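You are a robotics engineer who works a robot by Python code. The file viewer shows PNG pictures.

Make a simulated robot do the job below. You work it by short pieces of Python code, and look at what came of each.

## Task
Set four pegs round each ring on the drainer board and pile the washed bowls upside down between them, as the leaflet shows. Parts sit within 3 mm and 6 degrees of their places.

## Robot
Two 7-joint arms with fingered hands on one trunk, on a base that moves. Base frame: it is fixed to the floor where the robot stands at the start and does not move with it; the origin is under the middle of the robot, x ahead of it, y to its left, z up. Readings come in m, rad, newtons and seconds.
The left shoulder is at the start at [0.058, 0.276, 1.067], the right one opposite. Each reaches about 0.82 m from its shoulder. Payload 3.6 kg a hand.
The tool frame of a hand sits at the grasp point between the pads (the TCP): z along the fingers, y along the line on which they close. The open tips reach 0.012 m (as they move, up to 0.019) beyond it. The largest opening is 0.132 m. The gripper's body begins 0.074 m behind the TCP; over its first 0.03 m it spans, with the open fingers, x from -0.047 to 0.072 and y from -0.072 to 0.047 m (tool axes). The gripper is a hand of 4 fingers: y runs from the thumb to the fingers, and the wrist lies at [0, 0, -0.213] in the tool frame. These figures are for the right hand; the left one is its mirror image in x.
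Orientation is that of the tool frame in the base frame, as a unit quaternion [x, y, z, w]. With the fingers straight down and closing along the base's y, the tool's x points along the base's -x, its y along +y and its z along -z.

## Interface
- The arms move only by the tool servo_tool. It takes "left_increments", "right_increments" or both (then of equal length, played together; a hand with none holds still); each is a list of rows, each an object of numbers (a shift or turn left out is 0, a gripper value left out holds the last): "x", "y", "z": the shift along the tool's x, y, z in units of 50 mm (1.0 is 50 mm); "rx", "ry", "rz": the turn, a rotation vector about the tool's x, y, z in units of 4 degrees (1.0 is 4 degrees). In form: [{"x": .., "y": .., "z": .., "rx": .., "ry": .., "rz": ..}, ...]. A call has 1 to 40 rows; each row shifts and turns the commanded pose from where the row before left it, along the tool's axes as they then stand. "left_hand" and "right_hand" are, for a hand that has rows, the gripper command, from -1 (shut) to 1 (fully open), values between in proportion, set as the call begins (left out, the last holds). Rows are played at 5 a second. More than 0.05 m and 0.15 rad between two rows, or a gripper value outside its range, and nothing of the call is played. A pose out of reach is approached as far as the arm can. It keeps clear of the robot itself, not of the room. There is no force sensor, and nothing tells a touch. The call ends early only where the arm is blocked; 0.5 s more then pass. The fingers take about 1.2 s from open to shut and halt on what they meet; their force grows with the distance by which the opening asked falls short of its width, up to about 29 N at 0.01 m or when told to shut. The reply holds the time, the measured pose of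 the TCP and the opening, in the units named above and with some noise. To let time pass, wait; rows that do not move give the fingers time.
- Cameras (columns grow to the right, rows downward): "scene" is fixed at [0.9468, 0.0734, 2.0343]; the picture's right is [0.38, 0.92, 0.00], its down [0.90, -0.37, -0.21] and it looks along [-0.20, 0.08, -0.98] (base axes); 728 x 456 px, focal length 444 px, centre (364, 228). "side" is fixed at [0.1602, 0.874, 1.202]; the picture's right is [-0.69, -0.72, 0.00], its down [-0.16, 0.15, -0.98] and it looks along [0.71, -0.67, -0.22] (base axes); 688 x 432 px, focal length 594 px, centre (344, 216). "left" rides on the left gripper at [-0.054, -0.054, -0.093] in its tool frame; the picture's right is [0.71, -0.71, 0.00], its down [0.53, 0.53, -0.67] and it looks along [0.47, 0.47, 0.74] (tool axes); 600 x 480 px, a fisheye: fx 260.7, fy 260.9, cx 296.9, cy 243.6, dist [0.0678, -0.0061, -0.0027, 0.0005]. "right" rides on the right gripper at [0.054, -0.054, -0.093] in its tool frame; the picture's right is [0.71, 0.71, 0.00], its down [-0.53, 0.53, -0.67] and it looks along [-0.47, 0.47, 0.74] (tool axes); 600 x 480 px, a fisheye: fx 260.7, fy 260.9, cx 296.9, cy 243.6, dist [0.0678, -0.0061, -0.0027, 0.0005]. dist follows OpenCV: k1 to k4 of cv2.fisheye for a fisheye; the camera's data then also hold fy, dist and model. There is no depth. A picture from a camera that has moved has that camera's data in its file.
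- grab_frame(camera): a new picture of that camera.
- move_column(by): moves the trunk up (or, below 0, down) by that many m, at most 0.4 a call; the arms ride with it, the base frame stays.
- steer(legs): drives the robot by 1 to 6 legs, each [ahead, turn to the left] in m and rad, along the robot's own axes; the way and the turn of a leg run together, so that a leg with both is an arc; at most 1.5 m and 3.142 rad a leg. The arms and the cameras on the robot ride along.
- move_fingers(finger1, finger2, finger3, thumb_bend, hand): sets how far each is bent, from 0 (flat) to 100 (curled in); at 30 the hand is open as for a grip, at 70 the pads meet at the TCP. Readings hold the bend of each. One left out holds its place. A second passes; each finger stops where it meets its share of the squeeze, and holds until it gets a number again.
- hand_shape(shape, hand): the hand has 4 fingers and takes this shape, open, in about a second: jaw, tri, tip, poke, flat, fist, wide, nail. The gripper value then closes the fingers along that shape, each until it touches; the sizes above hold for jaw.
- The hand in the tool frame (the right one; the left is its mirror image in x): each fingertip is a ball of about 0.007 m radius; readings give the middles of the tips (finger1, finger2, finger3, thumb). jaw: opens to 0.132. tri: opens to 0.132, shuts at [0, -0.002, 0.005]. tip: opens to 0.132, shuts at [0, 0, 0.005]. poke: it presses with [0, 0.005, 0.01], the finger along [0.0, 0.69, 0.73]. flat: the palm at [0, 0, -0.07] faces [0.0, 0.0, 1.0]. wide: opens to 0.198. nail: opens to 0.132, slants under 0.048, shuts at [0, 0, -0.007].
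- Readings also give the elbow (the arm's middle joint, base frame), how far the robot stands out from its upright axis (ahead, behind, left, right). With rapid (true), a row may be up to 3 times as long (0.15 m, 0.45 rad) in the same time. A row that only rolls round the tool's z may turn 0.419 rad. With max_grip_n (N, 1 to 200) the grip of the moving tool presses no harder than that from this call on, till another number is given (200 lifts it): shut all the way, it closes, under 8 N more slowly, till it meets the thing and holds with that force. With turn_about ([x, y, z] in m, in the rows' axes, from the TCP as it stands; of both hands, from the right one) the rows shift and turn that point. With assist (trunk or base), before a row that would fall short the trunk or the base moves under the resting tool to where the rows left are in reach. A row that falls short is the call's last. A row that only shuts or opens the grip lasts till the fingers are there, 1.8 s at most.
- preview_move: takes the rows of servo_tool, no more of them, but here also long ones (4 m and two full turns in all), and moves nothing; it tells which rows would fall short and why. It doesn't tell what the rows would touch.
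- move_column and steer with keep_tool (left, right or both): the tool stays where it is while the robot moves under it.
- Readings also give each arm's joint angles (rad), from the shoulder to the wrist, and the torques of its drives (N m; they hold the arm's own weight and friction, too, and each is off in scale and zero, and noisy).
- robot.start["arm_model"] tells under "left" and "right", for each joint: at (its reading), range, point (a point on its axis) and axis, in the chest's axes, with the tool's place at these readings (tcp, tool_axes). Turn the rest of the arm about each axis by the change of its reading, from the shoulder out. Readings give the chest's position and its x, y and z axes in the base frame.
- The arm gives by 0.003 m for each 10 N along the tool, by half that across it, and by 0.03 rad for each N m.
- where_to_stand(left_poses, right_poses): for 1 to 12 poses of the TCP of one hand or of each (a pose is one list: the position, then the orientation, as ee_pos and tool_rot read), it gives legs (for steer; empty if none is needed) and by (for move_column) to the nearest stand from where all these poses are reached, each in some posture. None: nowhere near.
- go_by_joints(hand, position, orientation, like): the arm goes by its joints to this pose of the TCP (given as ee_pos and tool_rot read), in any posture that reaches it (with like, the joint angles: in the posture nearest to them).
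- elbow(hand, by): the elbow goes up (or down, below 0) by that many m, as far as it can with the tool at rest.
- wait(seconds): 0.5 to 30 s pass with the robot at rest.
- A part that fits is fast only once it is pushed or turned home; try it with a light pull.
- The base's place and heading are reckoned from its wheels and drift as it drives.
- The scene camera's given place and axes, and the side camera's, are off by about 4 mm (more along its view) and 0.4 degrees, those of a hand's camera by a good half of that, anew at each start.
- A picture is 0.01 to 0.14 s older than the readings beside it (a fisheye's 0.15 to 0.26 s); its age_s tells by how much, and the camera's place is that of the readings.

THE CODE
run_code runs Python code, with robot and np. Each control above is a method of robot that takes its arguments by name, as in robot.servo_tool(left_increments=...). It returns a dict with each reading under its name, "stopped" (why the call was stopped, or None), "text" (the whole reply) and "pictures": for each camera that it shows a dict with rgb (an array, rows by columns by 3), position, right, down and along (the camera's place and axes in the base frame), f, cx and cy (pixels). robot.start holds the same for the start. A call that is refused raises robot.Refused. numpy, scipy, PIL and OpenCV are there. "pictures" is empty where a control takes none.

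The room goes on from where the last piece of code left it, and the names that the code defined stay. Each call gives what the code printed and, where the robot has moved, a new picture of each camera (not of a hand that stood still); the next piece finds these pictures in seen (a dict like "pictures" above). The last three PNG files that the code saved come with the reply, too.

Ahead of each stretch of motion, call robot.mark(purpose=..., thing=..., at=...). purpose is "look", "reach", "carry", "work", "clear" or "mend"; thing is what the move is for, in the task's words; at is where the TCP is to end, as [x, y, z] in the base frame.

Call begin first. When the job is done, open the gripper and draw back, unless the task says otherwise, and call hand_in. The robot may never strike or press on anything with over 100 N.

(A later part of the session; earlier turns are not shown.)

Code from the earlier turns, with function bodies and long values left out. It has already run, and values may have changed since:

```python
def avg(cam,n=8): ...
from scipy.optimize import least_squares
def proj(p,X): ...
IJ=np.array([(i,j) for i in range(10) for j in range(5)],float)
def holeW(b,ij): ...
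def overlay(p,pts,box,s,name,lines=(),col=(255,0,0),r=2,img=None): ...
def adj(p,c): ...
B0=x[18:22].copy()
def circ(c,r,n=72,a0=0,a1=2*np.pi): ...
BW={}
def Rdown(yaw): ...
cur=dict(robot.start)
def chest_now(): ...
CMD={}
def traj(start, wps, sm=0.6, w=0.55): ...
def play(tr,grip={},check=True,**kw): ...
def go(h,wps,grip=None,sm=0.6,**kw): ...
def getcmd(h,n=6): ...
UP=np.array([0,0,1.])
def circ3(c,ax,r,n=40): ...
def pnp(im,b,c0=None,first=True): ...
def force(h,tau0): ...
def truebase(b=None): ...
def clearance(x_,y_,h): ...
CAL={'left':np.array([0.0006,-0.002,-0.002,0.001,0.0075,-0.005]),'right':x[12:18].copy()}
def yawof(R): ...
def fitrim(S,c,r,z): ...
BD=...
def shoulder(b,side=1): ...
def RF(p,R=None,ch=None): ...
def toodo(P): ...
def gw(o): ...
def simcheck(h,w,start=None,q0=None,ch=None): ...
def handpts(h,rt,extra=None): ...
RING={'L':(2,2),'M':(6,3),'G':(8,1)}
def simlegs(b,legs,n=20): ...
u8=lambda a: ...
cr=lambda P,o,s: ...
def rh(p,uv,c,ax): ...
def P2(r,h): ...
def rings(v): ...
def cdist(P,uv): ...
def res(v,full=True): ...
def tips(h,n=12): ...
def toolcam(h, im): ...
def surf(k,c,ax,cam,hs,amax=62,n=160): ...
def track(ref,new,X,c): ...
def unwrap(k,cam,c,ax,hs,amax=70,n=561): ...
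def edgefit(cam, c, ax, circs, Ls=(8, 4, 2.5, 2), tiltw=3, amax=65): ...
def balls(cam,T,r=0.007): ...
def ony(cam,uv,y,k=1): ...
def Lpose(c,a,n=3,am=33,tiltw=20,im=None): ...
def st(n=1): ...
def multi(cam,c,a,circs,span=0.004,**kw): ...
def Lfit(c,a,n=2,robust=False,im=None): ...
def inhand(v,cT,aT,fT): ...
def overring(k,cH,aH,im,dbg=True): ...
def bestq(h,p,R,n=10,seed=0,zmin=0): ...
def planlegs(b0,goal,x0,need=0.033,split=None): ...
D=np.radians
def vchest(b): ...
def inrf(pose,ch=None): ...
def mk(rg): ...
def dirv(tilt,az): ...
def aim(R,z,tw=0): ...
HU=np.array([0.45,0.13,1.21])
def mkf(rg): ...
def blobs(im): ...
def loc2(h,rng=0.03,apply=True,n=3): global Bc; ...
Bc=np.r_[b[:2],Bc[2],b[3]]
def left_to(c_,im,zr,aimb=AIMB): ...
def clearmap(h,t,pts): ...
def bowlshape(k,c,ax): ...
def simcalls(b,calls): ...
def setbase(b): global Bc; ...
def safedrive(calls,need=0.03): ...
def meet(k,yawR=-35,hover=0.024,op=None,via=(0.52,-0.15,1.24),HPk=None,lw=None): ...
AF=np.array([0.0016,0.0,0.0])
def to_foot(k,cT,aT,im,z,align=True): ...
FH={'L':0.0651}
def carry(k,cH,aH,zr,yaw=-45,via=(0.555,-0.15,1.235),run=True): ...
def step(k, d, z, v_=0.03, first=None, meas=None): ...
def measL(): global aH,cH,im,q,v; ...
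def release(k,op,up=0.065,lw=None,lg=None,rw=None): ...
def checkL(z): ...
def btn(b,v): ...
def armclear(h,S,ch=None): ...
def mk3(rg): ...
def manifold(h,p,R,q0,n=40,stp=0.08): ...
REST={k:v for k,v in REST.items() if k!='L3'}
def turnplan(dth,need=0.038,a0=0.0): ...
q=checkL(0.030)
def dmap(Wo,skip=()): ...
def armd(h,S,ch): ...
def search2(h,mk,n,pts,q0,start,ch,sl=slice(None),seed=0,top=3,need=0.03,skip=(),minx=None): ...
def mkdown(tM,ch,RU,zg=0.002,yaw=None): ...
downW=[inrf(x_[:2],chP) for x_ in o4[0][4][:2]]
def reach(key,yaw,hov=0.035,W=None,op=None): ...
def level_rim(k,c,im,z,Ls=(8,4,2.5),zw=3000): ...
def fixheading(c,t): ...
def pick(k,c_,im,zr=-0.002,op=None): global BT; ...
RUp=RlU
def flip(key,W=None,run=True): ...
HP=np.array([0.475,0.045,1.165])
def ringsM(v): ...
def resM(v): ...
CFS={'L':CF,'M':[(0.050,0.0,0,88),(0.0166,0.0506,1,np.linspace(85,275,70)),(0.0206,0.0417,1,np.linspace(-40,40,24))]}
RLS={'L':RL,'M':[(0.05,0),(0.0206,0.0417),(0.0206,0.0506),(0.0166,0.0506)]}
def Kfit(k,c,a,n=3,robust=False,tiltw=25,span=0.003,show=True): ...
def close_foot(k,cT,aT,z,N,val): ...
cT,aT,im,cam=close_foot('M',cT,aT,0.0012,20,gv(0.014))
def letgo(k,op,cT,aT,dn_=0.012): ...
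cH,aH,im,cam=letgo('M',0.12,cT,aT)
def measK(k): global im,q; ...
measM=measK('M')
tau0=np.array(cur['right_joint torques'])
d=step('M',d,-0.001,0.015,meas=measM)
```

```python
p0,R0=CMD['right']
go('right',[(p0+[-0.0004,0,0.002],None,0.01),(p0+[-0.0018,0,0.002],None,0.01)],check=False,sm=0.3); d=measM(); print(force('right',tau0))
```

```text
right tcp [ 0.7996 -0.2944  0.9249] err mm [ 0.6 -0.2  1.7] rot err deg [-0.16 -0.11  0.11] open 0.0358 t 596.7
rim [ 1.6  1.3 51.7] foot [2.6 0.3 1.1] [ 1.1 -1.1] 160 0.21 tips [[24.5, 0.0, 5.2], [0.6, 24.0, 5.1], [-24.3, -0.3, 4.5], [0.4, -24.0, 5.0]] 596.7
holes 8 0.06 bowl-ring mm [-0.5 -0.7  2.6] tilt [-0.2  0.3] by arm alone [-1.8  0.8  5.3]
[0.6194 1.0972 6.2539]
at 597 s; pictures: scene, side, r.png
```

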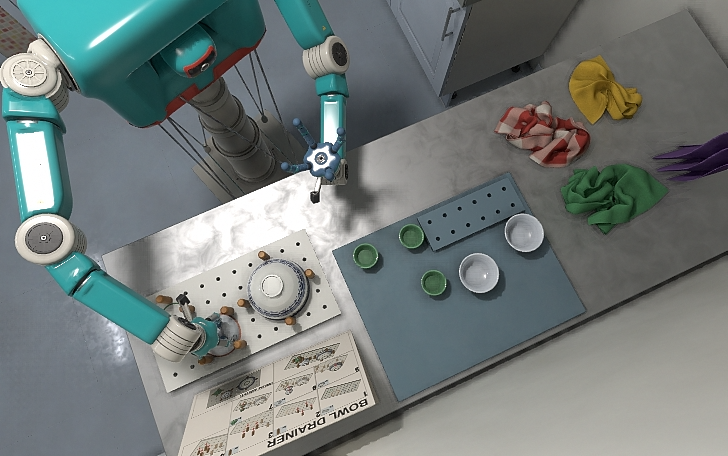

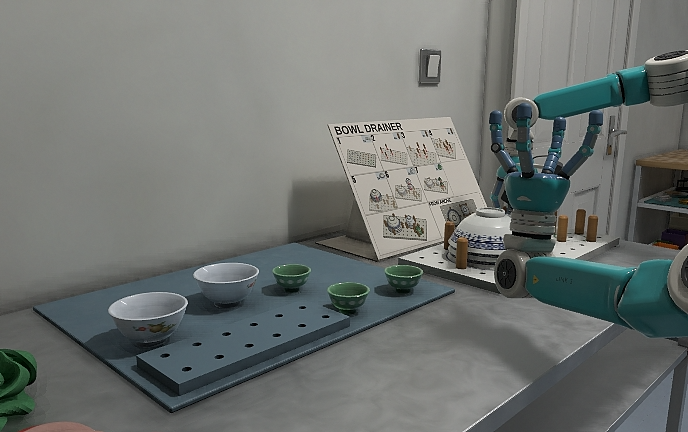

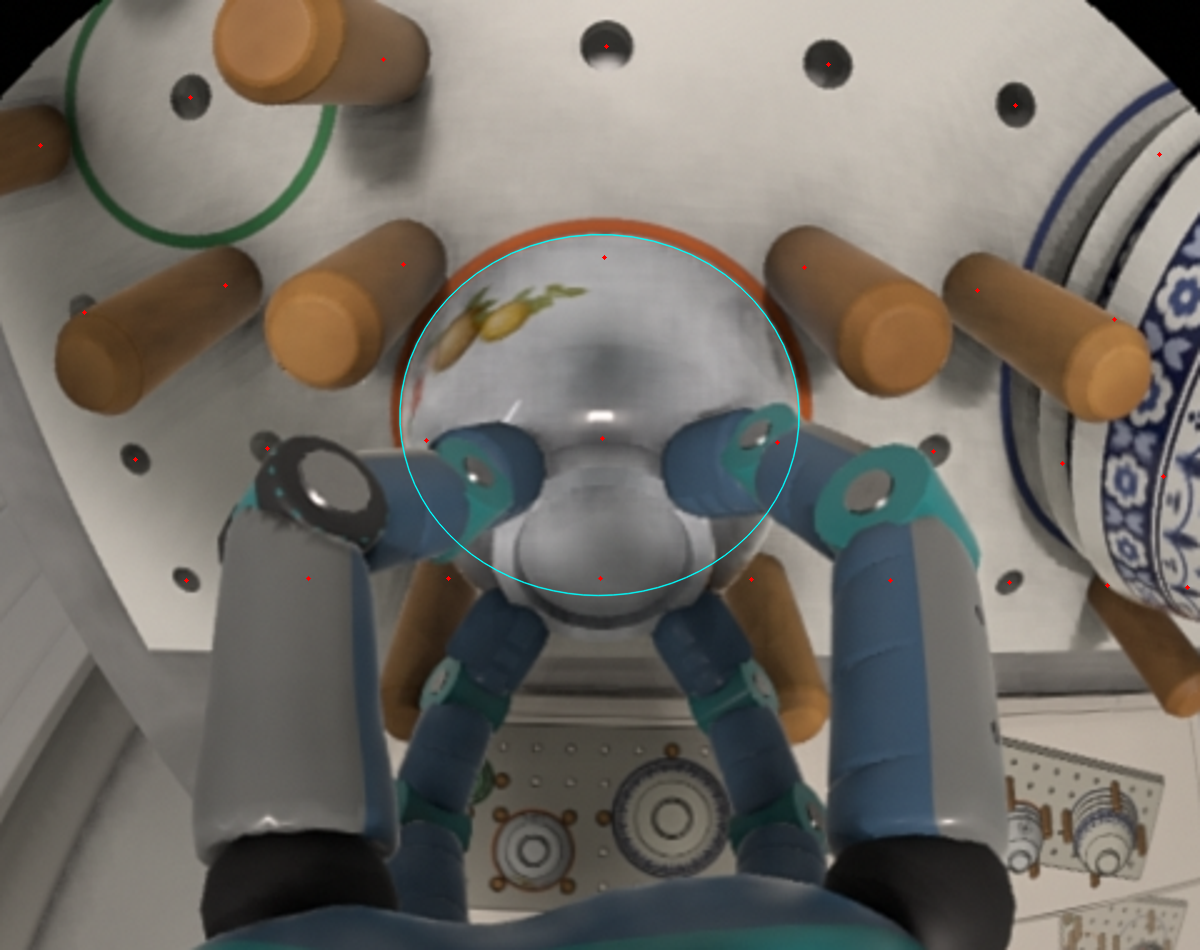

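```python
def checkK(k,z):
    im=avg('right',4); a=adj(im,CAL['right']); q,n,e=pnp(a,Bc); ring=holeW(Bc,np.array([RING[k]]))[0]
    c_,a_,n_,m_,e_=multi(q,ring+[0,0,z],UP.astype(float),CFS[k],span=0.0015,Ls=(2.5,2),tiltw=25); print('placed: rim',((c_-ring)*1e3).round(1),'foot',((c_+a_*FH[k]-ring)*1e3).round(1),'tilt',np.degrees(a_[:2]).round(1),n_,round(m_,2),'holes',n,round(e,2))
    uv=proj(q,c_+[0,0,0.02])[0]; overlay(q,e_,(int(uv[0])-110,int(uv[1])-110,int(uv[0])+110,int(uv[1])+110),4.5,'r.png',r=1,lines=[proj(q,circ3(c_+a_*h,a_,r_,100)) for r_,h in RLS[k]]); return q
lw=[(*RF(HU,RUp),0.08)]; simcheck('left',lw); p0=CMD['right'][0]
release('M',0.046,up=0.06,lw=lw,rw=[(np.r_[p0[:2]+[-0.02,0.01],1.025],None,0.12)]); q=checkK('M',0.002); im,b=loc2('right')
REST['pileM']=np.r_[holeW(B0,np.array([[6,3]]))[0][:2],0.922,0.04]
def plan_to(tgt,side,dist,x0,split,hlim,need=0.036):
    b0=truebase(); c0=min(need,clearance(*b0)-0.0005)
    def f(v):
        L=v.reshape(-1,2); b=b0; pen=[]
        for i,g in enumerate(split):
            b,m=simlegs(b,L[g],n=12); pen.append(max(0,(c0 if i==0 else need)-m)*60)
        return np.r_[max(0,np.linalg.norm(shoulder(b,side)-tgt)-dist)*30,max(0,hlim[0]-b[2])*3,max(0,b[2]-hlim[1])*3,pen,L[:,0]*0.3,L[:,1]*0.05,(v-np.ravel(x0))*0.02]
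    L=least_squares(f,np.ravel(x0)).x.reshape(-1,2); calls=[L[g].tolist() for g in split]; b=simcalls(b0,calls); print('reach %.3f'%np.linalg.norm(shoulder(b,side)-tgt)); return calls,b
calls,bP=plan_to(BW['M2'][:2],1,0.555,[[-0.06,D(-60)],[0,D(-40)],[-0.12,D(5)]],[[0],[1,2]],(D(-76),D(-50)))
calls2,bP2=plan_to(BW['M2'][:2],1,0.555,[[-0.06,D(-60)],[-0.12,D(-35)]],[[0],[1]],(D(-76),D(-50)))
```

```text
left margin 0.39 step 0.08 err 0.000 [ 0.64  0.39 -0.75  1.43  0.59  1.38 -0.56] elbow min z 1.00
right tcp [ 0.7807 -0.2851  1.0254] err mm [ 1.8 -0.9  0.4] rot err deg [-0.15 -0.15  0.  ] open 0.0457 t 599.5
placed: rim [-0.6 -0.3  5.8] foot [-2.4 -0.1 56.4] tilt [-2.   0.2] 171 0.19 holes 11 0.08
right holes 16 0.51 [ 0.6654 -0.021   0.8696  0.    ] was [ 0.6654 -0.0232  0.8674 -0.0001] base [ 0.1353 -0.0978  0.3556]
base [ 0.1353 -0.0978] 20.4 clearance 0.051
[[-0.057, -76.0]] -> [ 0.134 -0.048] -55.7 min clear 0.036
[[-0.062, -49.0], [-0.141, 28.7]] -> [0.131 0.152] -76.0 min clear 0.043
reach 0.555
[[-0.026, -51.0]] -> [ 0.131 -0.06 ] -30.6 min clear 0.034
[[-0.01, -31.0]] -> [ 0.147 -0.041] -61.6 min clear 0.026
reach 0.614
at 600 s; pictures: scene, right, left, side, r.png
```

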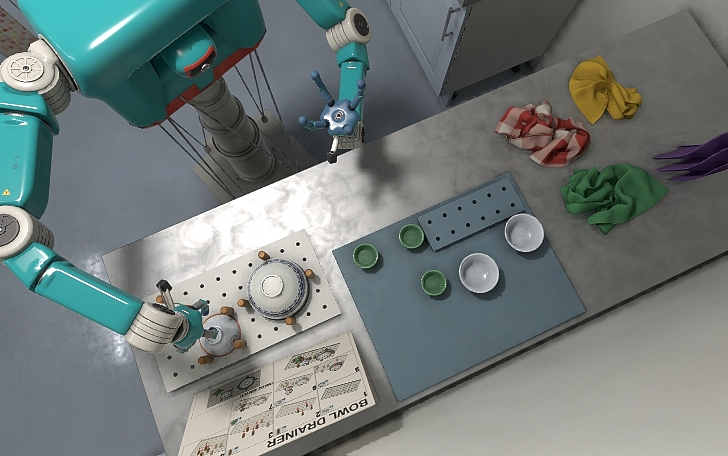

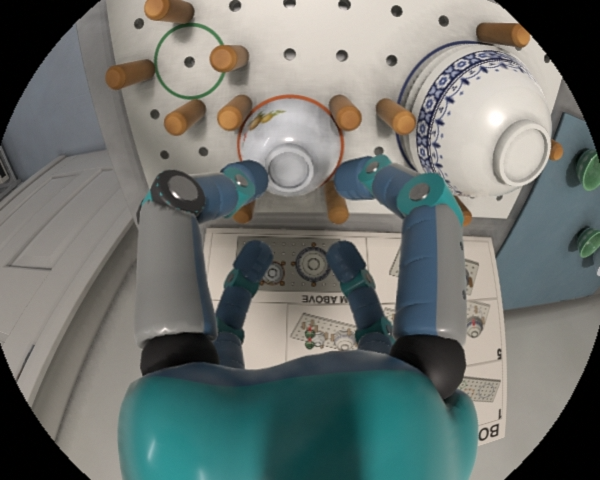

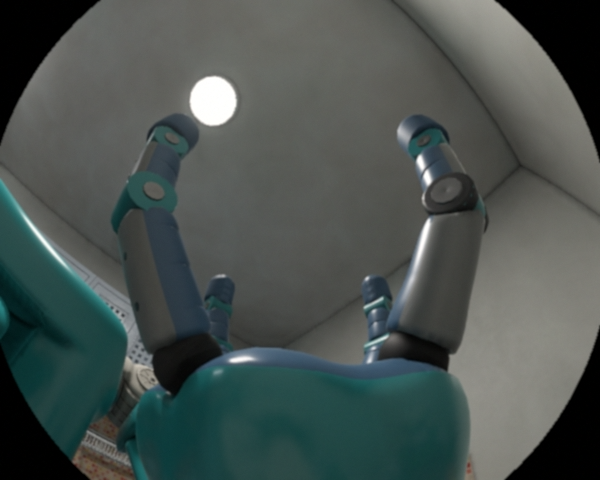

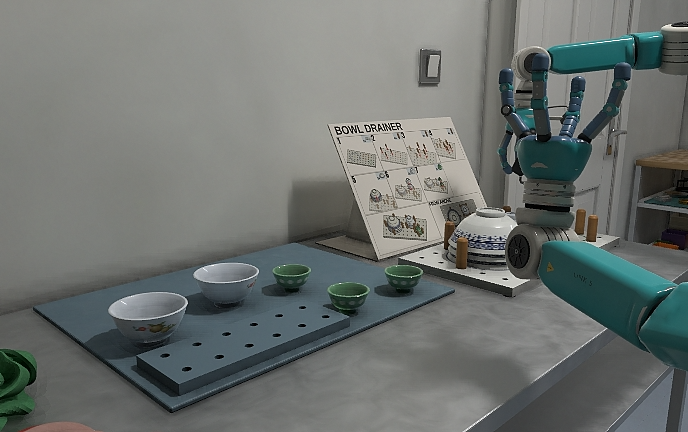

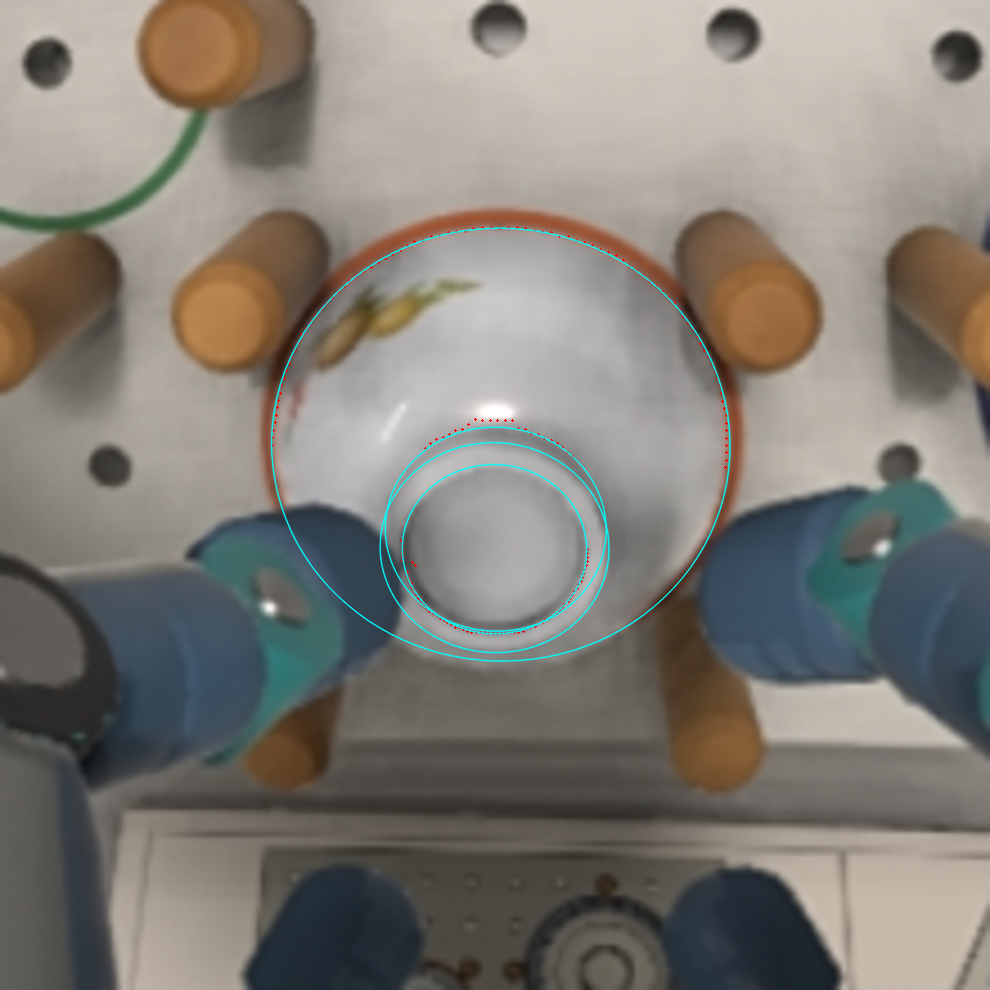

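```python
def trydown(key,bP,yaws,W=None):
    chP=vchest(bP); startL=RF(*inrf(CMD['left']),ch=chP); qL=np.array(cur['left_joint angles']); tM=toodo(BW[key][:3]); print('in robot frame',inrf((tM,np.eye(3)),chP)[0])
    for yaw in yaws:
        Rw=Rdown(D(yaw)); w=[(*RF(p,R,chP),0.25) for p,R in (W or downW)]+[(tM+[-0.015,-0.025,0.08],Rw,0.25),(tM+[0,0,0.035],Rw,0.1)]
        S1=simcheck('left',w+[(tM,None,0.1)],start=startL,q0=qL,ch=chP); t=traj(startL,w,0.8)
        print('  yaw',yaw,'rows',len(t),'arm %.3f'%armd('left',S1,chP),'hand %.3f'%dmap(np.concatenate([p+handpts('left',BD[key[0]]['R']+0.017)@R.T for p,R in t[:-4]])).min())
trydown('M2',bP,[45,60])
W2=downW+[(np.array([0.3,0.62,1.05]),aim(aim(downW[1][1],dirv(0,0)),dirv(20,0)))]
trydown('M2',bP,[45,60],W2)
```

```text
in robot frame [-0.0399  0.834   0.908 ]
left margin 0.00 step 0.29 err 0.000 [ 0.55  1.75 -2.56  0.89  0.56  0.98 -1.37] elbow min z 1.00
  yaw 45 rows 39 arm 0.077 hand 0.052
left margin 0.00 step 0.28 err 0.000 [ 0.55  1.75 -2.56  0.89  0.56  0.98 -1.11] elbow min z 1.00
  yaw 60 rows 39 arm 0.077 hand 0.053
in robot frame [-0.0399  0.834   0.908 ]
left margin 0.00 step 0.52 err 0.000 [ 0.55  1.75 -2.56  0.89  0.56  0.98 -1.37] elbow min z 1.00
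  yaw 45 rows 41 arm 0.077 hand 0.059
left margin 0.00 step 0.52 err 0.000 [ 0.55  1.75 -2.56  0.89  0.56  0.98 -1.11] elbow min z 1.00
  yaw 60 rows 41 arm 0.077 hand 0.059
at 600 s; pictures: none, as the robot has not moved
```

```python
def mkdown3(tM,ch,RU,zg=0.002):
    def mk(rg):
        R3=aim(RU,dirv(rg.uniform(115,145),rg.uniform(-85,10))); p3=np.array([rg.uniform(0.4,0.54),rg.uniform(0.25,0.45),rg.uniform(1.15,1.25)])
        p2=np.array([rg.uniform(0.3,0.55),rg.uniform(0.5,0.72),rg.uniform(1.04,1.15)]); R2=aim(R3,dirv(rg.uniform(45,95),rg.uniform(-50,50)),rg.uniform(-20,20))
        Rw=RF([0,0,0],aim(R2,dirv(0,0),rg.uniform(-30,30)),ch)[1]
        return [(*RF(p3,R3,ch),0.25),(*RF(p2,R2,ch),0.25),(tM+[-0.015,-0.025,0.08],Rw,0.25),(tM+[0,0,0.035],Rw,0.1),(tM+[0,0,zg],Rw,0.1)]
    return mk
chP=vchest(bP); startL=RF(*inrf(CMD['left']),ch=chP); qL=np.array(cur['left_joint angles']); tM=toodo(BW['M2'][:3])
o5=search2('left',mkdown3(tM,chP,RUp),60,handpts('left',0.068),qL,startL,chP,sl=slice(0,-8),top=6)
```

```text
[0.34 0.12 0.07] arm 0.076 39 [[0.53, 0.34, 1.24], [0.41, 0.67, 1.09], [-0.02, 0.81, 0.99], [-0.04, 0.83, 0.94], [-0.04, 0.83, 0.91]] [-0.58  1.81 -1.12  0.91  0.15  0.91  0.38] yaw 133
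[0.33 0.13 0.06] arm 0.067 40 [[0.5, 0.29, 1.24], [0.44, 0.57, 1.09], [-0.02, 0.81, 0.99], [-0.04, 0.83, 0.94], [-0.04, 0.83, 0.91]] [ 0.28  1.8  -2.16  0.91  0.4   0.94 -0.8 ] yaw 73
[0.37 0.27 0.09] arm 0.076 37 [[0.47, 0.34, 1.23], [0.34, 0.69, 1.14], [-0.02, 0.81, 0.99], [-0.04, 0.83, 0.94], [-0.04, 0.83, 0.91]] [-0.5   1.81 -1.22  0.92  0.18  0.91  0.09] yaw 117
[0.37 0.12 0.06] arm 0.032 37 [[0.54, 0.36, 1.18], [0.36, 0.7, 1.06], [-0.02, 0.81, 0.99], [-0.04, 0.83, 0.94], [-0.04, 0.83, 0.91]] [-0.41  1.82 -1.32  0.92  0.2   0.92  0.27] yaw 128
[0.17 0.14 0.07] arm 0.059 37 [[0.54, 0.34, 1.23], [0.3, 0.66, 1.08], [-0.02, 0.81, 0.99], [-0.04, 0.83, 0.94], [-0.04, 0.83, 0.91]] [-0.82  1.78 -0.79  0.9   0.05  0.91  0.43] yaw 133
[0.17 0.17 0.06] arm 0.047 37 [[0.41, 0.39, 1.21], [0.51, 0.62, 1.13], [-0.02, 0.81, 0.99], [-0.04, 0.83, 0.94], [-0.04, 0.83, 0.91]] [-0.83  1.78 -0.79  0.9   0.05  0.91  1.33] yaw -176
at 600 s; pictures: none, as the robot has not moved
```

```python
downW2=[inrf(x_[:2],chP) for x_ in o5[0][4][:2]]; yawRF2=yawof(inrf(o5[0][4][-1][:2],chP)[1]); print(yawRF2)
robot.mark(purpose='reach',thing='second medium bowl',at=[float(x) for x in tM])
safedrive([[[-0.06,D(-75)]]]); setbase(truebase()+[0.002,0.002,0.02])
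calls,bP=plan_to(BW['M2'][:2],1,0.555,[[-0.06,D(-42)],[-0.13,D(22)]],[[0,1]],(D(-78),D(-60)))
safedrive(calls); setbase(truebase()+[0,0,0.006]); print(truebase(),np.linalg.norm(shoulder(truebase(),1)-BW['M2'][:2]))
```

```text
-148.98488448973444
expected [ 0.1294 -0.0477 -0.9534] min clearance 0.039 odometry [ 0.1317 -0.0544 -0.9733]
[[-0.062, -49.0], [-0.145, 25.6]] -> [0.133 0.153] -78.0 min clear 0.042
reach 0.555
expected [ 0.1326  0.1528 -1.3617] min clearance 0.042 odometry [ 0.1428  0.1504 -1.3773]
[ 0.1428  0.1504 -1.3713] 0.5472289229713283
at 608 s; pictures: scene, right, left, side
```

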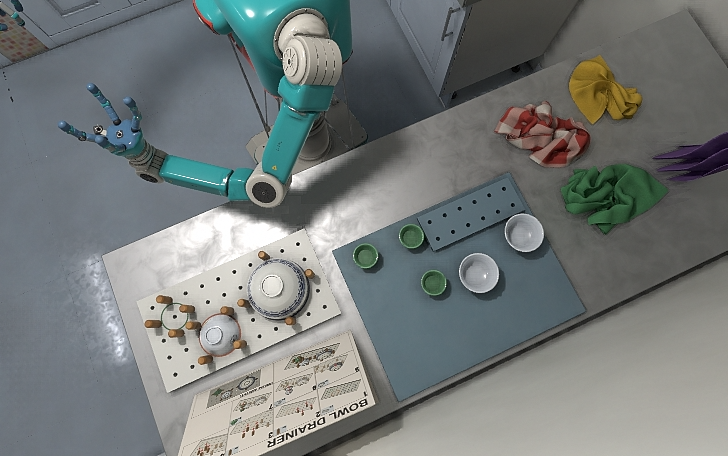

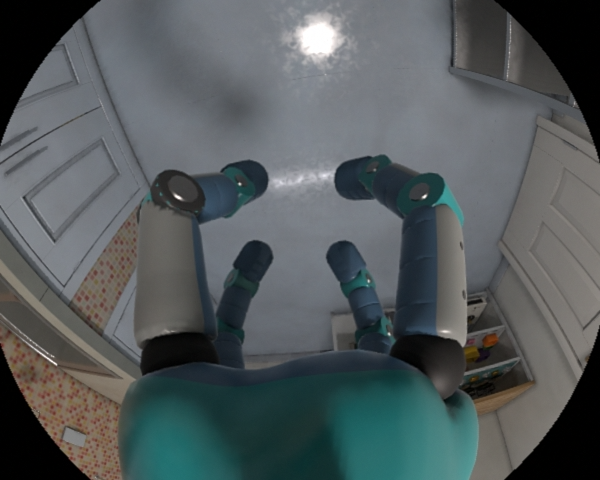

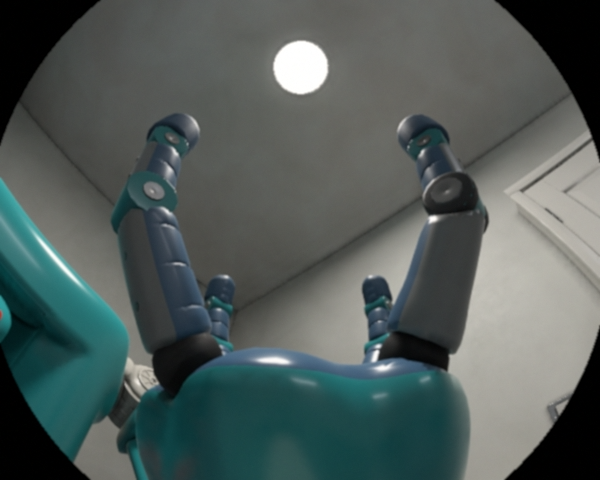

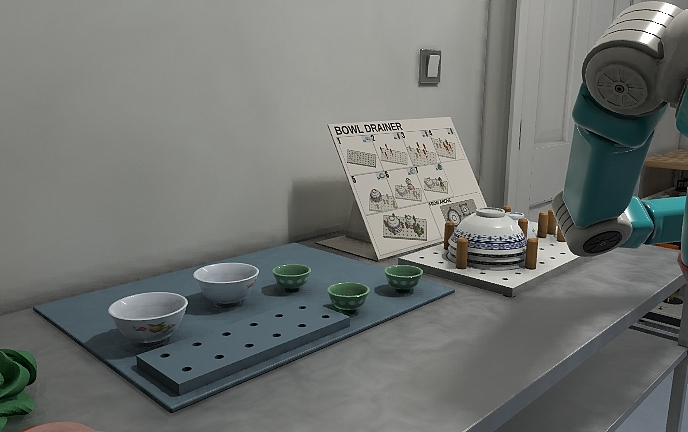

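```python
def find_rim(k,tM,im,zoff):
    z=tM[2]+zoff; c=fitrim(im,tM,BD[k]['R'],z); c1,e=level_rim(k,np.r_[c,z],im,z,Ls=(5,3,2.5),zw=300); return c1,e
def reach(key,yaw,hov=0.035,W=None,op=None):
    k=key[0]; tM=toodo(BW[key][:3]); Rw=Rdown(D(yaw))
    w=[(*RF(p,R),0.25) for p,R in (W or downW)]+[(tM+[-0.015,-0.025,0.08],Rw,0.25),(tM+[0,0,hov],Rw,0.1)]
    S1=simcheck('left',w+[(tM,None,0.1)]); t=traj(CMD['left'],w,0.8); da=armd('left',S1,chest_now()); dh=dmap(np.concatenate([p+handpts('left',BD[k]['R']+0.017)@R.T for p,R in t[:-4]])).min()
    print('rows',len(t),'arm %.3f hand %.3f'%(da,dh)); assert da>0.03 and dh>0.025 and S1[:,7].max()<1e-3
    robot.mark(purpose='reach',thing={'M':'medium bowl','G':'green bowl'}[k],at=[float(x) for x in tM])
    go('left',w,grip=op,sm=0.8); print(cur['left_joint angles'])
    im=avg('left',3); c_,e=find_rim(k,tM,im,-0.002 if k=='M' else -0.001); print('map error',((c_-tM)*1e3).round(1))
    overlay(im,e,(100,0,500,380),2.5,'r.png',r=1,lines=[proj(im,circ3(c_,UP,BD[k]['R'],100))]); return im,c_,tM
CMD['left']=getcmd('left')
im,c_,tM=reach('M2',131,W=downW2)
```

```text
left margin 0.32 step 0.12 err 0.000 [-0.59  1.82 -1.27  0.99  0.38  0.89  0.22] elbow min z 1.00
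rows 37 arm 0.074 hand 0.059
left tcp [0.9384 0.3484 0.9451] err mm [-0.8  1.2  2.2] rot err deg [-0.11 -0.16 -0.15] open 0.1203 t 615.7
[-0.581, 1.913, -1.382, 1.033, 0.485, 0.956, 0.161]
rim [0.9373 0.35   0.906 ] in tool [-2.  -0.2 39.2] 111 0.18
map error [-1.9  2.8 -2. ]
at 616 s; pictures: scene, left, side, r.png
```

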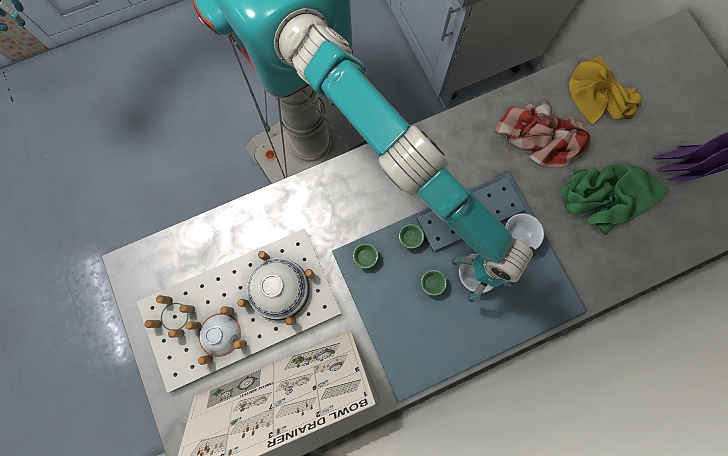

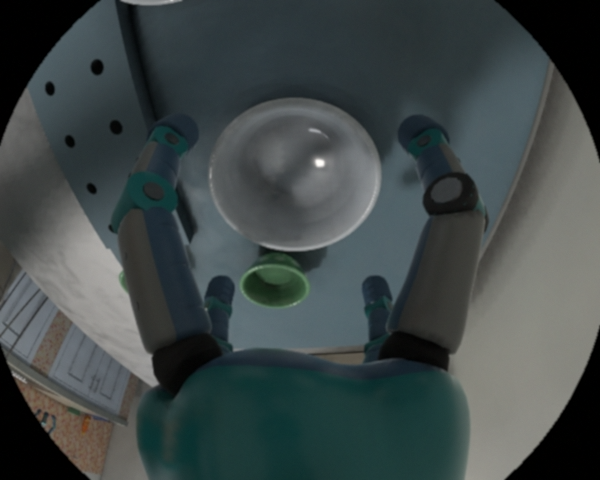

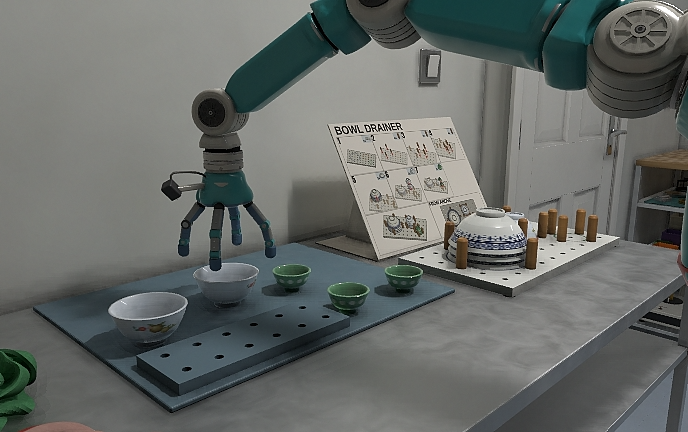

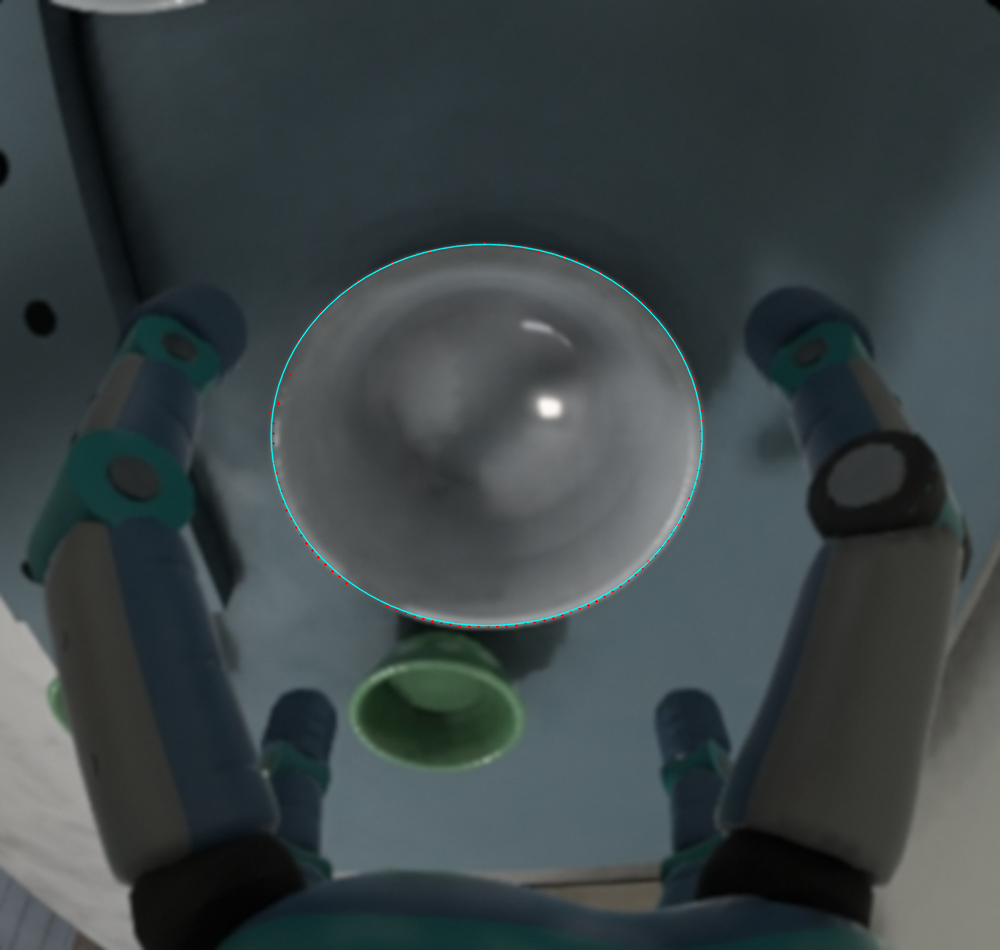

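```python
import inspect, types
fs=[k for k,v in globals().items() if isinstance(v,types.FunctionType)]
print(fs)
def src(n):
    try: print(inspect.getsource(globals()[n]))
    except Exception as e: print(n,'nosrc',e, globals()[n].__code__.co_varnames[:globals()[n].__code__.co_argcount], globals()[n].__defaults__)
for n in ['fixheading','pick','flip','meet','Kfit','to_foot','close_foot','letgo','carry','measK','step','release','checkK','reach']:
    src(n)
```

```text
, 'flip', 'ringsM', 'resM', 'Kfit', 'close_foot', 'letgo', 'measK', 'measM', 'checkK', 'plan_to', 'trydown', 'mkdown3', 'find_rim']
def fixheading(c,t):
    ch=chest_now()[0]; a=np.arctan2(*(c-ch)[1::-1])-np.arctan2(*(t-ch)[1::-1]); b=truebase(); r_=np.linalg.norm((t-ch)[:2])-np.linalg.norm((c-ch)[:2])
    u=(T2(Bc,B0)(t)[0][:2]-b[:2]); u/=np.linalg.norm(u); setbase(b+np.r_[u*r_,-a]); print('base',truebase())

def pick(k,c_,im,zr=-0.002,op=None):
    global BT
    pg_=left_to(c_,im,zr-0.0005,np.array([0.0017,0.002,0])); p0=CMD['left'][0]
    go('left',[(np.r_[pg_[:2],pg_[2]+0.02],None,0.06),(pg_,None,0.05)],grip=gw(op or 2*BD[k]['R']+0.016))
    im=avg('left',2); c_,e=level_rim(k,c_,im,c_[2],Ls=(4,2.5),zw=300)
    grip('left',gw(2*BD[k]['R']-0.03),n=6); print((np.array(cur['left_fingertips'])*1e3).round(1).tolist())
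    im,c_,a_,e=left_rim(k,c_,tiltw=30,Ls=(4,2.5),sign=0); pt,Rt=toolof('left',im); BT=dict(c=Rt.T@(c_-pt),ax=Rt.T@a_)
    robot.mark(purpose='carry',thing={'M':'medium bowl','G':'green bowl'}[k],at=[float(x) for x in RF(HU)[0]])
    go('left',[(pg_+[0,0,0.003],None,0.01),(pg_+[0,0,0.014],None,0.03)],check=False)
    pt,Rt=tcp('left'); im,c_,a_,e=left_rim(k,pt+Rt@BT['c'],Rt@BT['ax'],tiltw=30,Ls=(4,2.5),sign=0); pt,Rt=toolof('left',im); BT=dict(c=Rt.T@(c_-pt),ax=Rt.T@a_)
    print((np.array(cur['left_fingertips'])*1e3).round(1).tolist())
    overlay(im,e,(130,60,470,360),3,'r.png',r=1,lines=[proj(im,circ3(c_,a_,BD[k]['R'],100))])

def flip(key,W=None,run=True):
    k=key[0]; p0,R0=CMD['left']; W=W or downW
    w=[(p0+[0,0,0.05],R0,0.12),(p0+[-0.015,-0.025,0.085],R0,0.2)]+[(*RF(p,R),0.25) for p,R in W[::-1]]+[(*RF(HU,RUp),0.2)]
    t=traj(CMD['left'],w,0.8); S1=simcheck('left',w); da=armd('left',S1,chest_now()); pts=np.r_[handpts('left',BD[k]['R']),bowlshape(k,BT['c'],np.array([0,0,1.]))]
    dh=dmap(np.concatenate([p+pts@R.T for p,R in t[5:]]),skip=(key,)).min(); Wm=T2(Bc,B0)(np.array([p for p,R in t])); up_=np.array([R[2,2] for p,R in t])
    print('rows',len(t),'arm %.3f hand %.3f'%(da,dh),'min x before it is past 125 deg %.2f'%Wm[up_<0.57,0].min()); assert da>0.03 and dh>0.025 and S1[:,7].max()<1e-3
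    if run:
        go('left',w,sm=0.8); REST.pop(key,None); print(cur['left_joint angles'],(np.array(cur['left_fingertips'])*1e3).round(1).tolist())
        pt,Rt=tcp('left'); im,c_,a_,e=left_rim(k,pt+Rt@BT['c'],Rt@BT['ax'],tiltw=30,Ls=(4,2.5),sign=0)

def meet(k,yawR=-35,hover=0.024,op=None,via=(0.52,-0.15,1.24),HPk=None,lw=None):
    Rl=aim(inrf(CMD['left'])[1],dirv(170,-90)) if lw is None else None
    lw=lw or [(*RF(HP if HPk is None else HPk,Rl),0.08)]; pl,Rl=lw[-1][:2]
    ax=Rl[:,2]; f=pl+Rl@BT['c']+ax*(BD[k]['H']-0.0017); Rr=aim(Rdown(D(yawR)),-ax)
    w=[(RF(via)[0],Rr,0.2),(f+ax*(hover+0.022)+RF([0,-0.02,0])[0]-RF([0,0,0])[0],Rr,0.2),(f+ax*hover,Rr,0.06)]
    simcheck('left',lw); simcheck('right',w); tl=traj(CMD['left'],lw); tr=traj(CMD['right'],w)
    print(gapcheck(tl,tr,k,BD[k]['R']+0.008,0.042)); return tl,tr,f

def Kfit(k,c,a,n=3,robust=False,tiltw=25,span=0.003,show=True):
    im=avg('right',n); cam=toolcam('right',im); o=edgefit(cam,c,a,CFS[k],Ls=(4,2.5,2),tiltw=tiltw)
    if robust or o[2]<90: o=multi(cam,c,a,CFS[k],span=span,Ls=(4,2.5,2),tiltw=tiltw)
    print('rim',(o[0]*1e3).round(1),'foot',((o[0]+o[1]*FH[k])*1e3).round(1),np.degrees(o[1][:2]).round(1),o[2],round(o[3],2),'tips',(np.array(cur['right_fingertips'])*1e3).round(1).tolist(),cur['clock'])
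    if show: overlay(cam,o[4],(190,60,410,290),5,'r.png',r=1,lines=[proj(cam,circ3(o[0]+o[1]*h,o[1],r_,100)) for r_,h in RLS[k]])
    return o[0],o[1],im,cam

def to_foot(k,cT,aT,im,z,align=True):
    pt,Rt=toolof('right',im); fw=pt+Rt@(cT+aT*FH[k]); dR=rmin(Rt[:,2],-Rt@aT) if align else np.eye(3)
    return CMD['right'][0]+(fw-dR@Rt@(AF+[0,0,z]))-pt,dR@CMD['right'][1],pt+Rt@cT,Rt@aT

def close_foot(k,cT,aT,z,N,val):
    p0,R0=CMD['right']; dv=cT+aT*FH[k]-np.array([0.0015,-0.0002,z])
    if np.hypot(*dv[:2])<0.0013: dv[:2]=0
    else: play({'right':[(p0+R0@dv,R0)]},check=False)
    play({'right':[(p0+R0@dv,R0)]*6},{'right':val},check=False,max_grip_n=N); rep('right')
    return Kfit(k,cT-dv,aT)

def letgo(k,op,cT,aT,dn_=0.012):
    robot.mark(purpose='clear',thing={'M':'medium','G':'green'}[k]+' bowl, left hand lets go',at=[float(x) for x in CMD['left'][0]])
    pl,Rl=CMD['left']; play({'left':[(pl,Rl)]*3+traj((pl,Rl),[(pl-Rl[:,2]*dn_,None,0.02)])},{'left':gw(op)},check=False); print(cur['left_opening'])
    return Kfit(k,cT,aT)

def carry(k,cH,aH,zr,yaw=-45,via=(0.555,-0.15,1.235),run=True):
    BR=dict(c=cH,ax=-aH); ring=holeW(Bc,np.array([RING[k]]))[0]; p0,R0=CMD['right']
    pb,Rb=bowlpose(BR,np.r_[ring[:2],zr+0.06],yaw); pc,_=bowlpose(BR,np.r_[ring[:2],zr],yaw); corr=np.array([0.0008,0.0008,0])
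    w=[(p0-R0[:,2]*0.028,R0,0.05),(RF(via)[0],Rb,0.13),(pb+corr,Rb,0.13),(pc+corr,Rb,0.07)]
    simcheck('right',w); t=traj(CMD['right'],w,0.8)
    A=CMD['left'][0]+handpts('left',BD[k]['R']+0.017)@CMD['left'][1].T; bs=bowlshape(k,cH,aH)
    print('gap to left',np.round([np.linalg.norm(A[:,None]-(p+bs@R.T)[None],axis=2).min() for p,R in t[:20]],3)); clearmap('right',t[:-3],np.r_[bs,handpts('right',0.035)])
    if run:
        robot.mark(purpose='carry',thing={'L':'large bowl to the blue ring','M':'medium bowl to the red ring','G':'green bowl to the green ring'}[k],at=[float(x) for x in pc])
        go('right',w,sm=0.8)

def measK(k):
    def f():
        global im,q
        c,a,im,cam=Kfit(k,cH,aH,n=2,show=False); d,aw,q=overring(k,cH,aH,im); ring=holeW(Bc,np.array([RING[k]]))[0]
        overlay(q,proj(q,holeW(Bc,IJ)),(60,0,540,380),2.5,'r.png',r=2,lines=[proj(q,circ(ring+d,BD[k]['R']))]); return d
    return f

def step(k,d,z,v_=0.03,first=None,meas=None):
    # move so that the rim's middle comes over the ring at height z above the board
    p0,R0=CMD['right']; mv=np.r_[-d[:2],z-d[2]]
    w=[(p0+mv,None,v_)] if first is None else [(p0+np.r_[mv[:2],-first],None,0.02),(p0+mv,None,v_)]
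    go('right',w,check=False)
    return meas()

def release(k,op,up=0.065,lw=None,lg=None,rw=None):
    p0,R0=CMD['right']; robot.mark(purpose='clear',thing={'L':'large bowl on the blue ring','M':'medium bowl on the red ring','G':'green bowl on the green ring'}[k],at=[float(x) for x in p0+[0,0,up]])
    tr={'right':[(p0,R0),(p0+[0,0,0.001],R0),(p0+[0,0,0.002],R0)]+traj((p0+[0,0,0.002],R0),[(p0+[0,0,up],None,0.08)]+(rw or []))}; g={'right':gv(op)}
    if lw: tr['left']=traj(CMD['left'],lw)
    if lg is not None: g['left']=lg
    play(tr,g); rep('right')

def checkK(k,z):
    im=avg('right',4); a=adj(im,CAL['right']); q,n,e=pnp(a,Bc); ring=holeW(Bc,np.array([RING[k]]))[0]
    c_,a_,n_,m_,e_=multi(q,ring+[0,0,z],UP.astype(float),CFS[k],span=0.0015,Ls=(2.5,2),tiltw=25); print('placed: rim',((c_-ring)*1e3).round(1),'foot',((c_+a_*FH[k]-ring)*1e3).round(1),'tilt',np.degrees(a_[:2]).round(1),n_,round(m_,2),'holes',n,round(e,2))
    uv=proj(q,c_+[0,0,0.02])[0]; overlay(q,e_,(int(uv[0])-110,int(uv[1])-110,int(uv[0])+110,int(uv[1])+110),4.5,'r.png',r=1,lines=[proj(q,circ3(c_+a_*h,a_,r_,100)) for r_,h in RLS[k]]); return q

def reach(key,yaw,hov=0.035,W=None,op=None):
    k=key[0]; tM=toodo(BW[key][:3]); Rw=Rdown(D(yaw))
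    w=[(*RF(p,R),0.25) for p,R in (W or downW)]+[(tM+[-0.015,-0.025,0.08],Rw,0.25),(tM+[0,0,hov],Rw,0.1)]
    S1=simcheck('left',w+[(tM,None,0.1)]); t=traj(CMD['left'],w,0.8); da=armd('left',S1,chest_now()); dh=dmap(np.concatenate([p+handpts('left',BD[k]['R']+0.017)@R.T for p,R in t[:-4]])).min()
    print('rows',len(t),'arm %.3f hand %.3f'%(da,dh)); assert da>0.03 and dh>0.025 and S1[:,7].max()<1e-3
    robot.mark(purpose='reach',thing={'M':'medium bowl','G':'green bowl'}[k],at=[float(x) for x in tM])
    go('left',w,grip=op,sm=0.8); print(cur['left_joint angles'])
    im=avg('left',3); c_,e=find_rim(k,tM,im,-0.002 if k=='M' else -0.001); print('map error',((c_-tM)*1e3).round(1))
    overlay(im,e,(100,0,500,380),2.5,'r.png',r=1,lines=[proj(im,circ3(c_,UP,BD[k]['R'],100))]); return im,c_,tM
at 616 s; pictures: none, as the robot has not moved
```

```python
print(BD); print(BW); print(REST); print(CFS); print(RLS); print(FH); print(c_,tM, truebase(), Bc, B0); print(downW,'\n',downW2); print(AF, HP, HU)
print({k:v for k,v in cur.items() if k not in('pictures','text')})
print(fs)
```

```text
217, 178.8406, 181.1594, 183.4783, 185.7971, 188.1159, 190.4348, 192.7536, 195.0725, 197.3913, 199.7101, 202.029 ,
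       204.3478, 206.6667, 208.9855, 211.3043, 213.6232, 215.942 , 218.2609, 220.5797, 222.8986, 225.2174, 227.5362, 229.8551, 232.1739, 234.4928, 236.8116,
       239.1304, 241.4493, 243.7681, 246.087 , 248.4058, 250.7246, 253.0435, 255.3623, 257.6812, 260.    ]))], 'M': [(0.05, 0.0, 0, 88), (0.0166, 0.0506, 1, array([ 85.    ,  87.7536,  90.5072,  93.2609,  96.0145,  98.7681, 101.5217, 104.2754, 107.029 , 109.7826, 112.5362, 115.2899, 118.0435, 120.7971, 123.5507,
       126.3043, 129.058 , 131.8116, 134.5652, 137.3188, 140.0725, 142.8261, 145.5797, 148.3333, 151.087 , 153.8406, 156.5942, 159.3478, 162.1014, 164.8551,
       167.6087, 170.3623, 173.1159, 175.8696, 178.6232, 181.3768, 184.1304, 186.8841, 189.6377, 192.3913, 195.1449, 197.8986, 200.6522, 203.4058, 206.1594,
       208.913 , 211.6667, 214.4203, 217.1739, 219.9275, 222.6812, 225.4348, 228.1884, 230.942 , 233.6957, 236.4493, 239.2029, 241.9565, 244.7101, 247.4638,
       250.2174, 252.971 , 255.7246, 258.4783, 261.2319, 263.9855, 266.7391, 269.4928, 272.2464, 275.    ])), (0.0206, 0.0417, 1, array([-40.    , -36.5217, -33.0435, -29.5652, -26.087 , -22.6087, -19.1304, -15.6522, -12.1739,  -8.6957,  -5.2174,  -1.7391,   1.7391,   5.2174,   8.6957,
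        12.1739,  15.6522,  19.1304,  22.6087,  26.087 ,  29.5652,  33.0435,  36.5217,  40.    ]))]}
{'L': [(0.0768, 0), (0.0726, 0.0081), (0.0268, 0.0562), (0.0268, 0.0651), (0.023, 0.0651)], 'M': [(0.05, 0), (0.0206, 0.0417), (0.0206, 0.0506), (0.0166, 0.0506)]}
{'L': 0.0651, 'M': 0.0506}
[0.9373 0.35   0.906 ] [0.9391 0.3472 0.908 ] [ 0.1423  0.1513 -1.3714] [ 0.6626 -0.037   0.8674 -0.026 ] [ 0.6762 -0.0067  0.8684  0.0311]
[(array([0.5022, 0.2281, 1.2363]), array([[ 0.2435, -0.9663,  0.0828],
       [ 0.766 ,  0.1392, -0.6276],
       [ 0.595 ,  0.2163,  0.7741]])), (array([0.5175, 0.4169, 1.098 ]), array([[ 0.5284, -0.7414,  0.4138],
       [-0.3108, -0.6224, -0.7183],
       [ 0.7901,  0.2509, -0.5593]]))] 
 [(array([0.5299, 0.3445, 1.2395]), array([[ 0.3799, -0.7668,  0.5174],
       [ 0.6771, -0.1507, -0.7203],
       [ 0.6303,  0.624 ,  0.4619]])), (array([0.4149, 0.6661, 1.0934]), array([[ 0.3099, -0.1652,  0.9363],
       [ 0.5053, -0.8056, -0.3093],
       [ 0.8054,  0.569 , -0.1662]]))]
[0.0016 0.     0.    ] [0.475 0.045 1.165] [0.45 0.13 1.21]
{'stopped': None, 'clock': 615.7, 'left_ee_pos': [0.9395, 0.3489, 0.9448], 'left_tool_rot': [0.909, -0.416, 0.001, 0.001], 'left_opening': 0.1203, 'left_shape': 'wide', 'left_bend': [33.0, 34.0, 34.0, 34.0], 'left_fingertips': [[-0.0667, 0.0001, 0.0058], [0.0004, 0.0664, 0.0052], [0.0666, -0.0002, 0.0049], [-0.0003, -0.0658, 0.0048]], 'left_joint angles': [-0.581, 1.913, -1.382, 1.033, 0.485, 0.956, 0.161], 'left_joint torques': [-1.74, 13.4, -1.5, -4.18, -0.06, -0.11, -0.05], 'left_elbow': [0.7196, 0.2296, 1.3062], 'right_ee_pos': [-0.1676, -0.4627, 1.0264], 'right_tool_rot': [0.955, 0.296, 0.005, -0.005], 'right_opening': 0.0457, 'right_shape': 'jaw', 'right_bend': [56.0, 56.0, 56.0, 57.0], 'right_fingertips': [[0.0296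, 0.0003, 0.0049], [0.0002, 0.0295, 0.005], [-0.0293, 0.0004, 0.0053], [-0.0007, -0.0283, 0.005]], 'right_joint angles': [1.452, 1.04, -1.445, 1.121, 1.763, -1.464, -0.101], 'right_joint torques': [17.99, 3.84, 4.79, -0.72, 0.11, 0.05, -0.04], 'right_elbow': [-0.2841, -0.2015, 1.2704], 'trunk travel left (down, up)': [-0.5, 0.175], 'robot x, y, heading': [0.1402, 0.1525, -1.427], 'stands out': [0.627, 0.25, 0.889, 0.535], 'chest position': [0.1386, 0.1513, 1.2217], 'chest axes': [[0.1418, -0.9898, -0.0108], [0.9899, 0.1418, 0.0], [0.0016, -0.0107, 0.9999]], 'arm_model': {'left': {'at': [1.67691, 1.53851, -0.89343, 1.88199, -1.06465, 2.01114, -0.68033], 'range': [[-1.15192, 2.96706], [-0.40143, 2.56563], [-2.56563, 2.56563], [0.03491, 2.51327], [-2.86234, 2.86234], [-2.00713, 2.00713], [-3.00197, 3.00197]], 'point': [[0.019, 0.2145, 0.0015], [0.0389, 0.276, 0.0227], [0.0693, 0.3596, 0.052], [0.1595, 0.5414, 0.1376], [0.2237, 0.4975, 0.195], [0.3283, 0.3601, 0.2873], [0.3327, 0.36, 0.2325]], 'axis': [[0.0003, -0.9553, -0.2956], [-0.1068, -0.2939, 0.9499], [-0.3241, -0.8928, -0.3127], [0.6723, 0.0152, -0.7401], [-0.5344, 0.7019, -0.471], [0.774, 0.6302, 0.0609], [-0.0794, 0.0011, 0.9968]], 'slides': [False, False, False, False, False, False, False], 'tcp': [0.3452, 0.3598, 0.0751], 'tool_axes': [[-0.9968, -0.0015, -0.0794], [-0.0014, 1.0, -0.0012], [0.0794, -0.0011, -0.9968]]}, 'right': {'at': [2.12389, 0.66375, -1.06535, 1.31371, 2.04814, -2.01097, -0.27594], 'range': [[-1.15192, 2.96706], [-0.40143, 2.56563], [-2.56563, 2.56563], [0.03491, 2.51327], [-2.86234, 2.86234], [-2.00713, 2.00713], [-3.00197, 3.00197]], 'point': [[0.019, -0.2146, 0.0014], [0.036, -0.2736, 0.0307], [0.1104, -0.2918, 0.0845], [0.2843, -0.3066, 0.2191], [0.3262, -0.239, 0.2739], [0.3677, -0.0685, 0.3609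], [0.372, -0.0685, 0.3061]], 'axis': [[-0.0003, -0.9554, 0.2955], [0.526, -0.2514, -0.8125], [0.7948, -0.1948, 0.5748], [-0.6068, -0.239, 0.758], [0.212, 0.8705, 0.4442], [0.9592, -0.2724, 0.0759], [0.0788, 0.0001, -0.9969]], 'slides': [False, False, False, False, False, False, False], 'tcp': [0.3845, -0.0685, 0.1487], 'tool_axes': [[-0.9969, -0.0001, -0.0788], [-0.0001, 1.0, 0.0], [0.0788, 0.0001, -0.9969]]}}, 'stopped in leg 3': 'the robot was blocked; the commanded pose is now the measured one', "left joints allow a turn about the tool's z of": [3.142, -2.793], 'stopped in leg 2': 'the robot was blocked; the commanded pose is now the measured one', "right joints allow a turn about the tool's z of": [3.142, -2.793], 'stopped in leg 1': "the robot was blocked (the scanner: something stands in the base's way); the commanded pose is now the measured one"}
['crop', 'avg', 'least_squares', 'camR', 'proj', 'ray', 'onz', 'tri', 'cs', 'cd', 'ca', 'cd2', 'blobs', 'st', 'rowto', 'cb', 'cq', 'holeW', 'overlay', 'edge', 'adj', 'findholes', 'rackW', 'res', 'circ', 'samp', 'minimize', 'rodr', 'fk', 'chest', 'ik', 'Rdown', 'margin', 'ikopt', 'evalpath', 'prev_from', 'ext', 'shortp', 'trip', 'upd', 'pose', 'show', 'fitboard', 'rectify', 'findholes2', 'box', 'chest_now', 'chest_after', 'T2', 'T', 'toolof', 'tcp', 'resync', 'traj', 'torows', 'gv', 'play', 'go', 'rep', 'grip', 'getcmd', 'pegcontour', 'pegpts', 'normals', 'orange', 'pegedges', 'fitrack', 'fitpeg', 'gm', 'camto', 'fitpegN', 'circ3', 'rings', 'frame', 'intool', 'pegin', 'rmin', 'pegpose', 'holeedges', 'tiltcam', 'calib', 'pnp', 'sidecam', 'pinerr', 'corrected', 'sideview', 'both', 'look_pin', 'force', 'leaflet', 'release', 'grasp_pose', 'to_rack', 'rack_look', 'pick_carry', 'align', 'insert', 'centre_on', 'do_peg', '_pegpose0',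 'truebase', 'chestmap', 'clearance', 'trip2', 'hv', 'simlegs', 'drive', 'localize', 'setyaw', 'check', 'carry_wps', 'simik', 'rack_wps', 'yawof', 'score', 'plan_peg', 'fitrim', 'swivel', 'manifold', 'chest_turn', 'plan2', 'slow', 'bowlcheck', '_rw', 'bowl_lines', 'shoulder', 'rframe', 'RF', 'Rside', 'toodo', 'dyaw', 'gw', 'simcheck', 'leafdist', 'handpts', 'obst', 'search', 'mk', 'bowlpts', 'mkb', 'lin', 'edgescan', 'ringuv', 'handmask', 'fitring', 'left_rim', 'left_held', 'ho_left', 'ho_right', 'gapcheck', 'bowl_from_left', 'intoolh', 'right_rim', 'foot', 'right_to_foot', 'right_held', 'footfit', 'bowlpose', 'lowest', 'fn', 'u8', 'cr', 'rh', 'P2', 'cdist', 'tips', 'toolcam', 'surf', 'track', 'unwrap', 'edgefit', 'balls', 'ony', 'Lpose', 'multi', 'Lfit', 'inhand', 'overring', 'bestq', 'planlegs', 'vchest', 'inrf', 'dirv', 'aim', 'mkf', 'loc2', 'left_to', 'clearmap', 'bowlshape', 'simcalls', 'Tm', 'setbase', 'safedrive', 'meet', 'to_foot', 'carry', 'step', 'measL', 'checkL', 'btn', 'armclear', 'mk3', 'turnplan', 'mkdown', 'dmap', 'armd', 'search2', 'reach', 'level_rim', 'fixheading', 'pick', 'flip', 'ringsM', 'resM', 'Kfit', 'close_foot', 'letgo', 'measK', 'measM', 'checkK', 'plan_to', 'trydown', 'mkdown3', 'find_rim']
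at 616 s; pictures: none, as the robot has not moved
```

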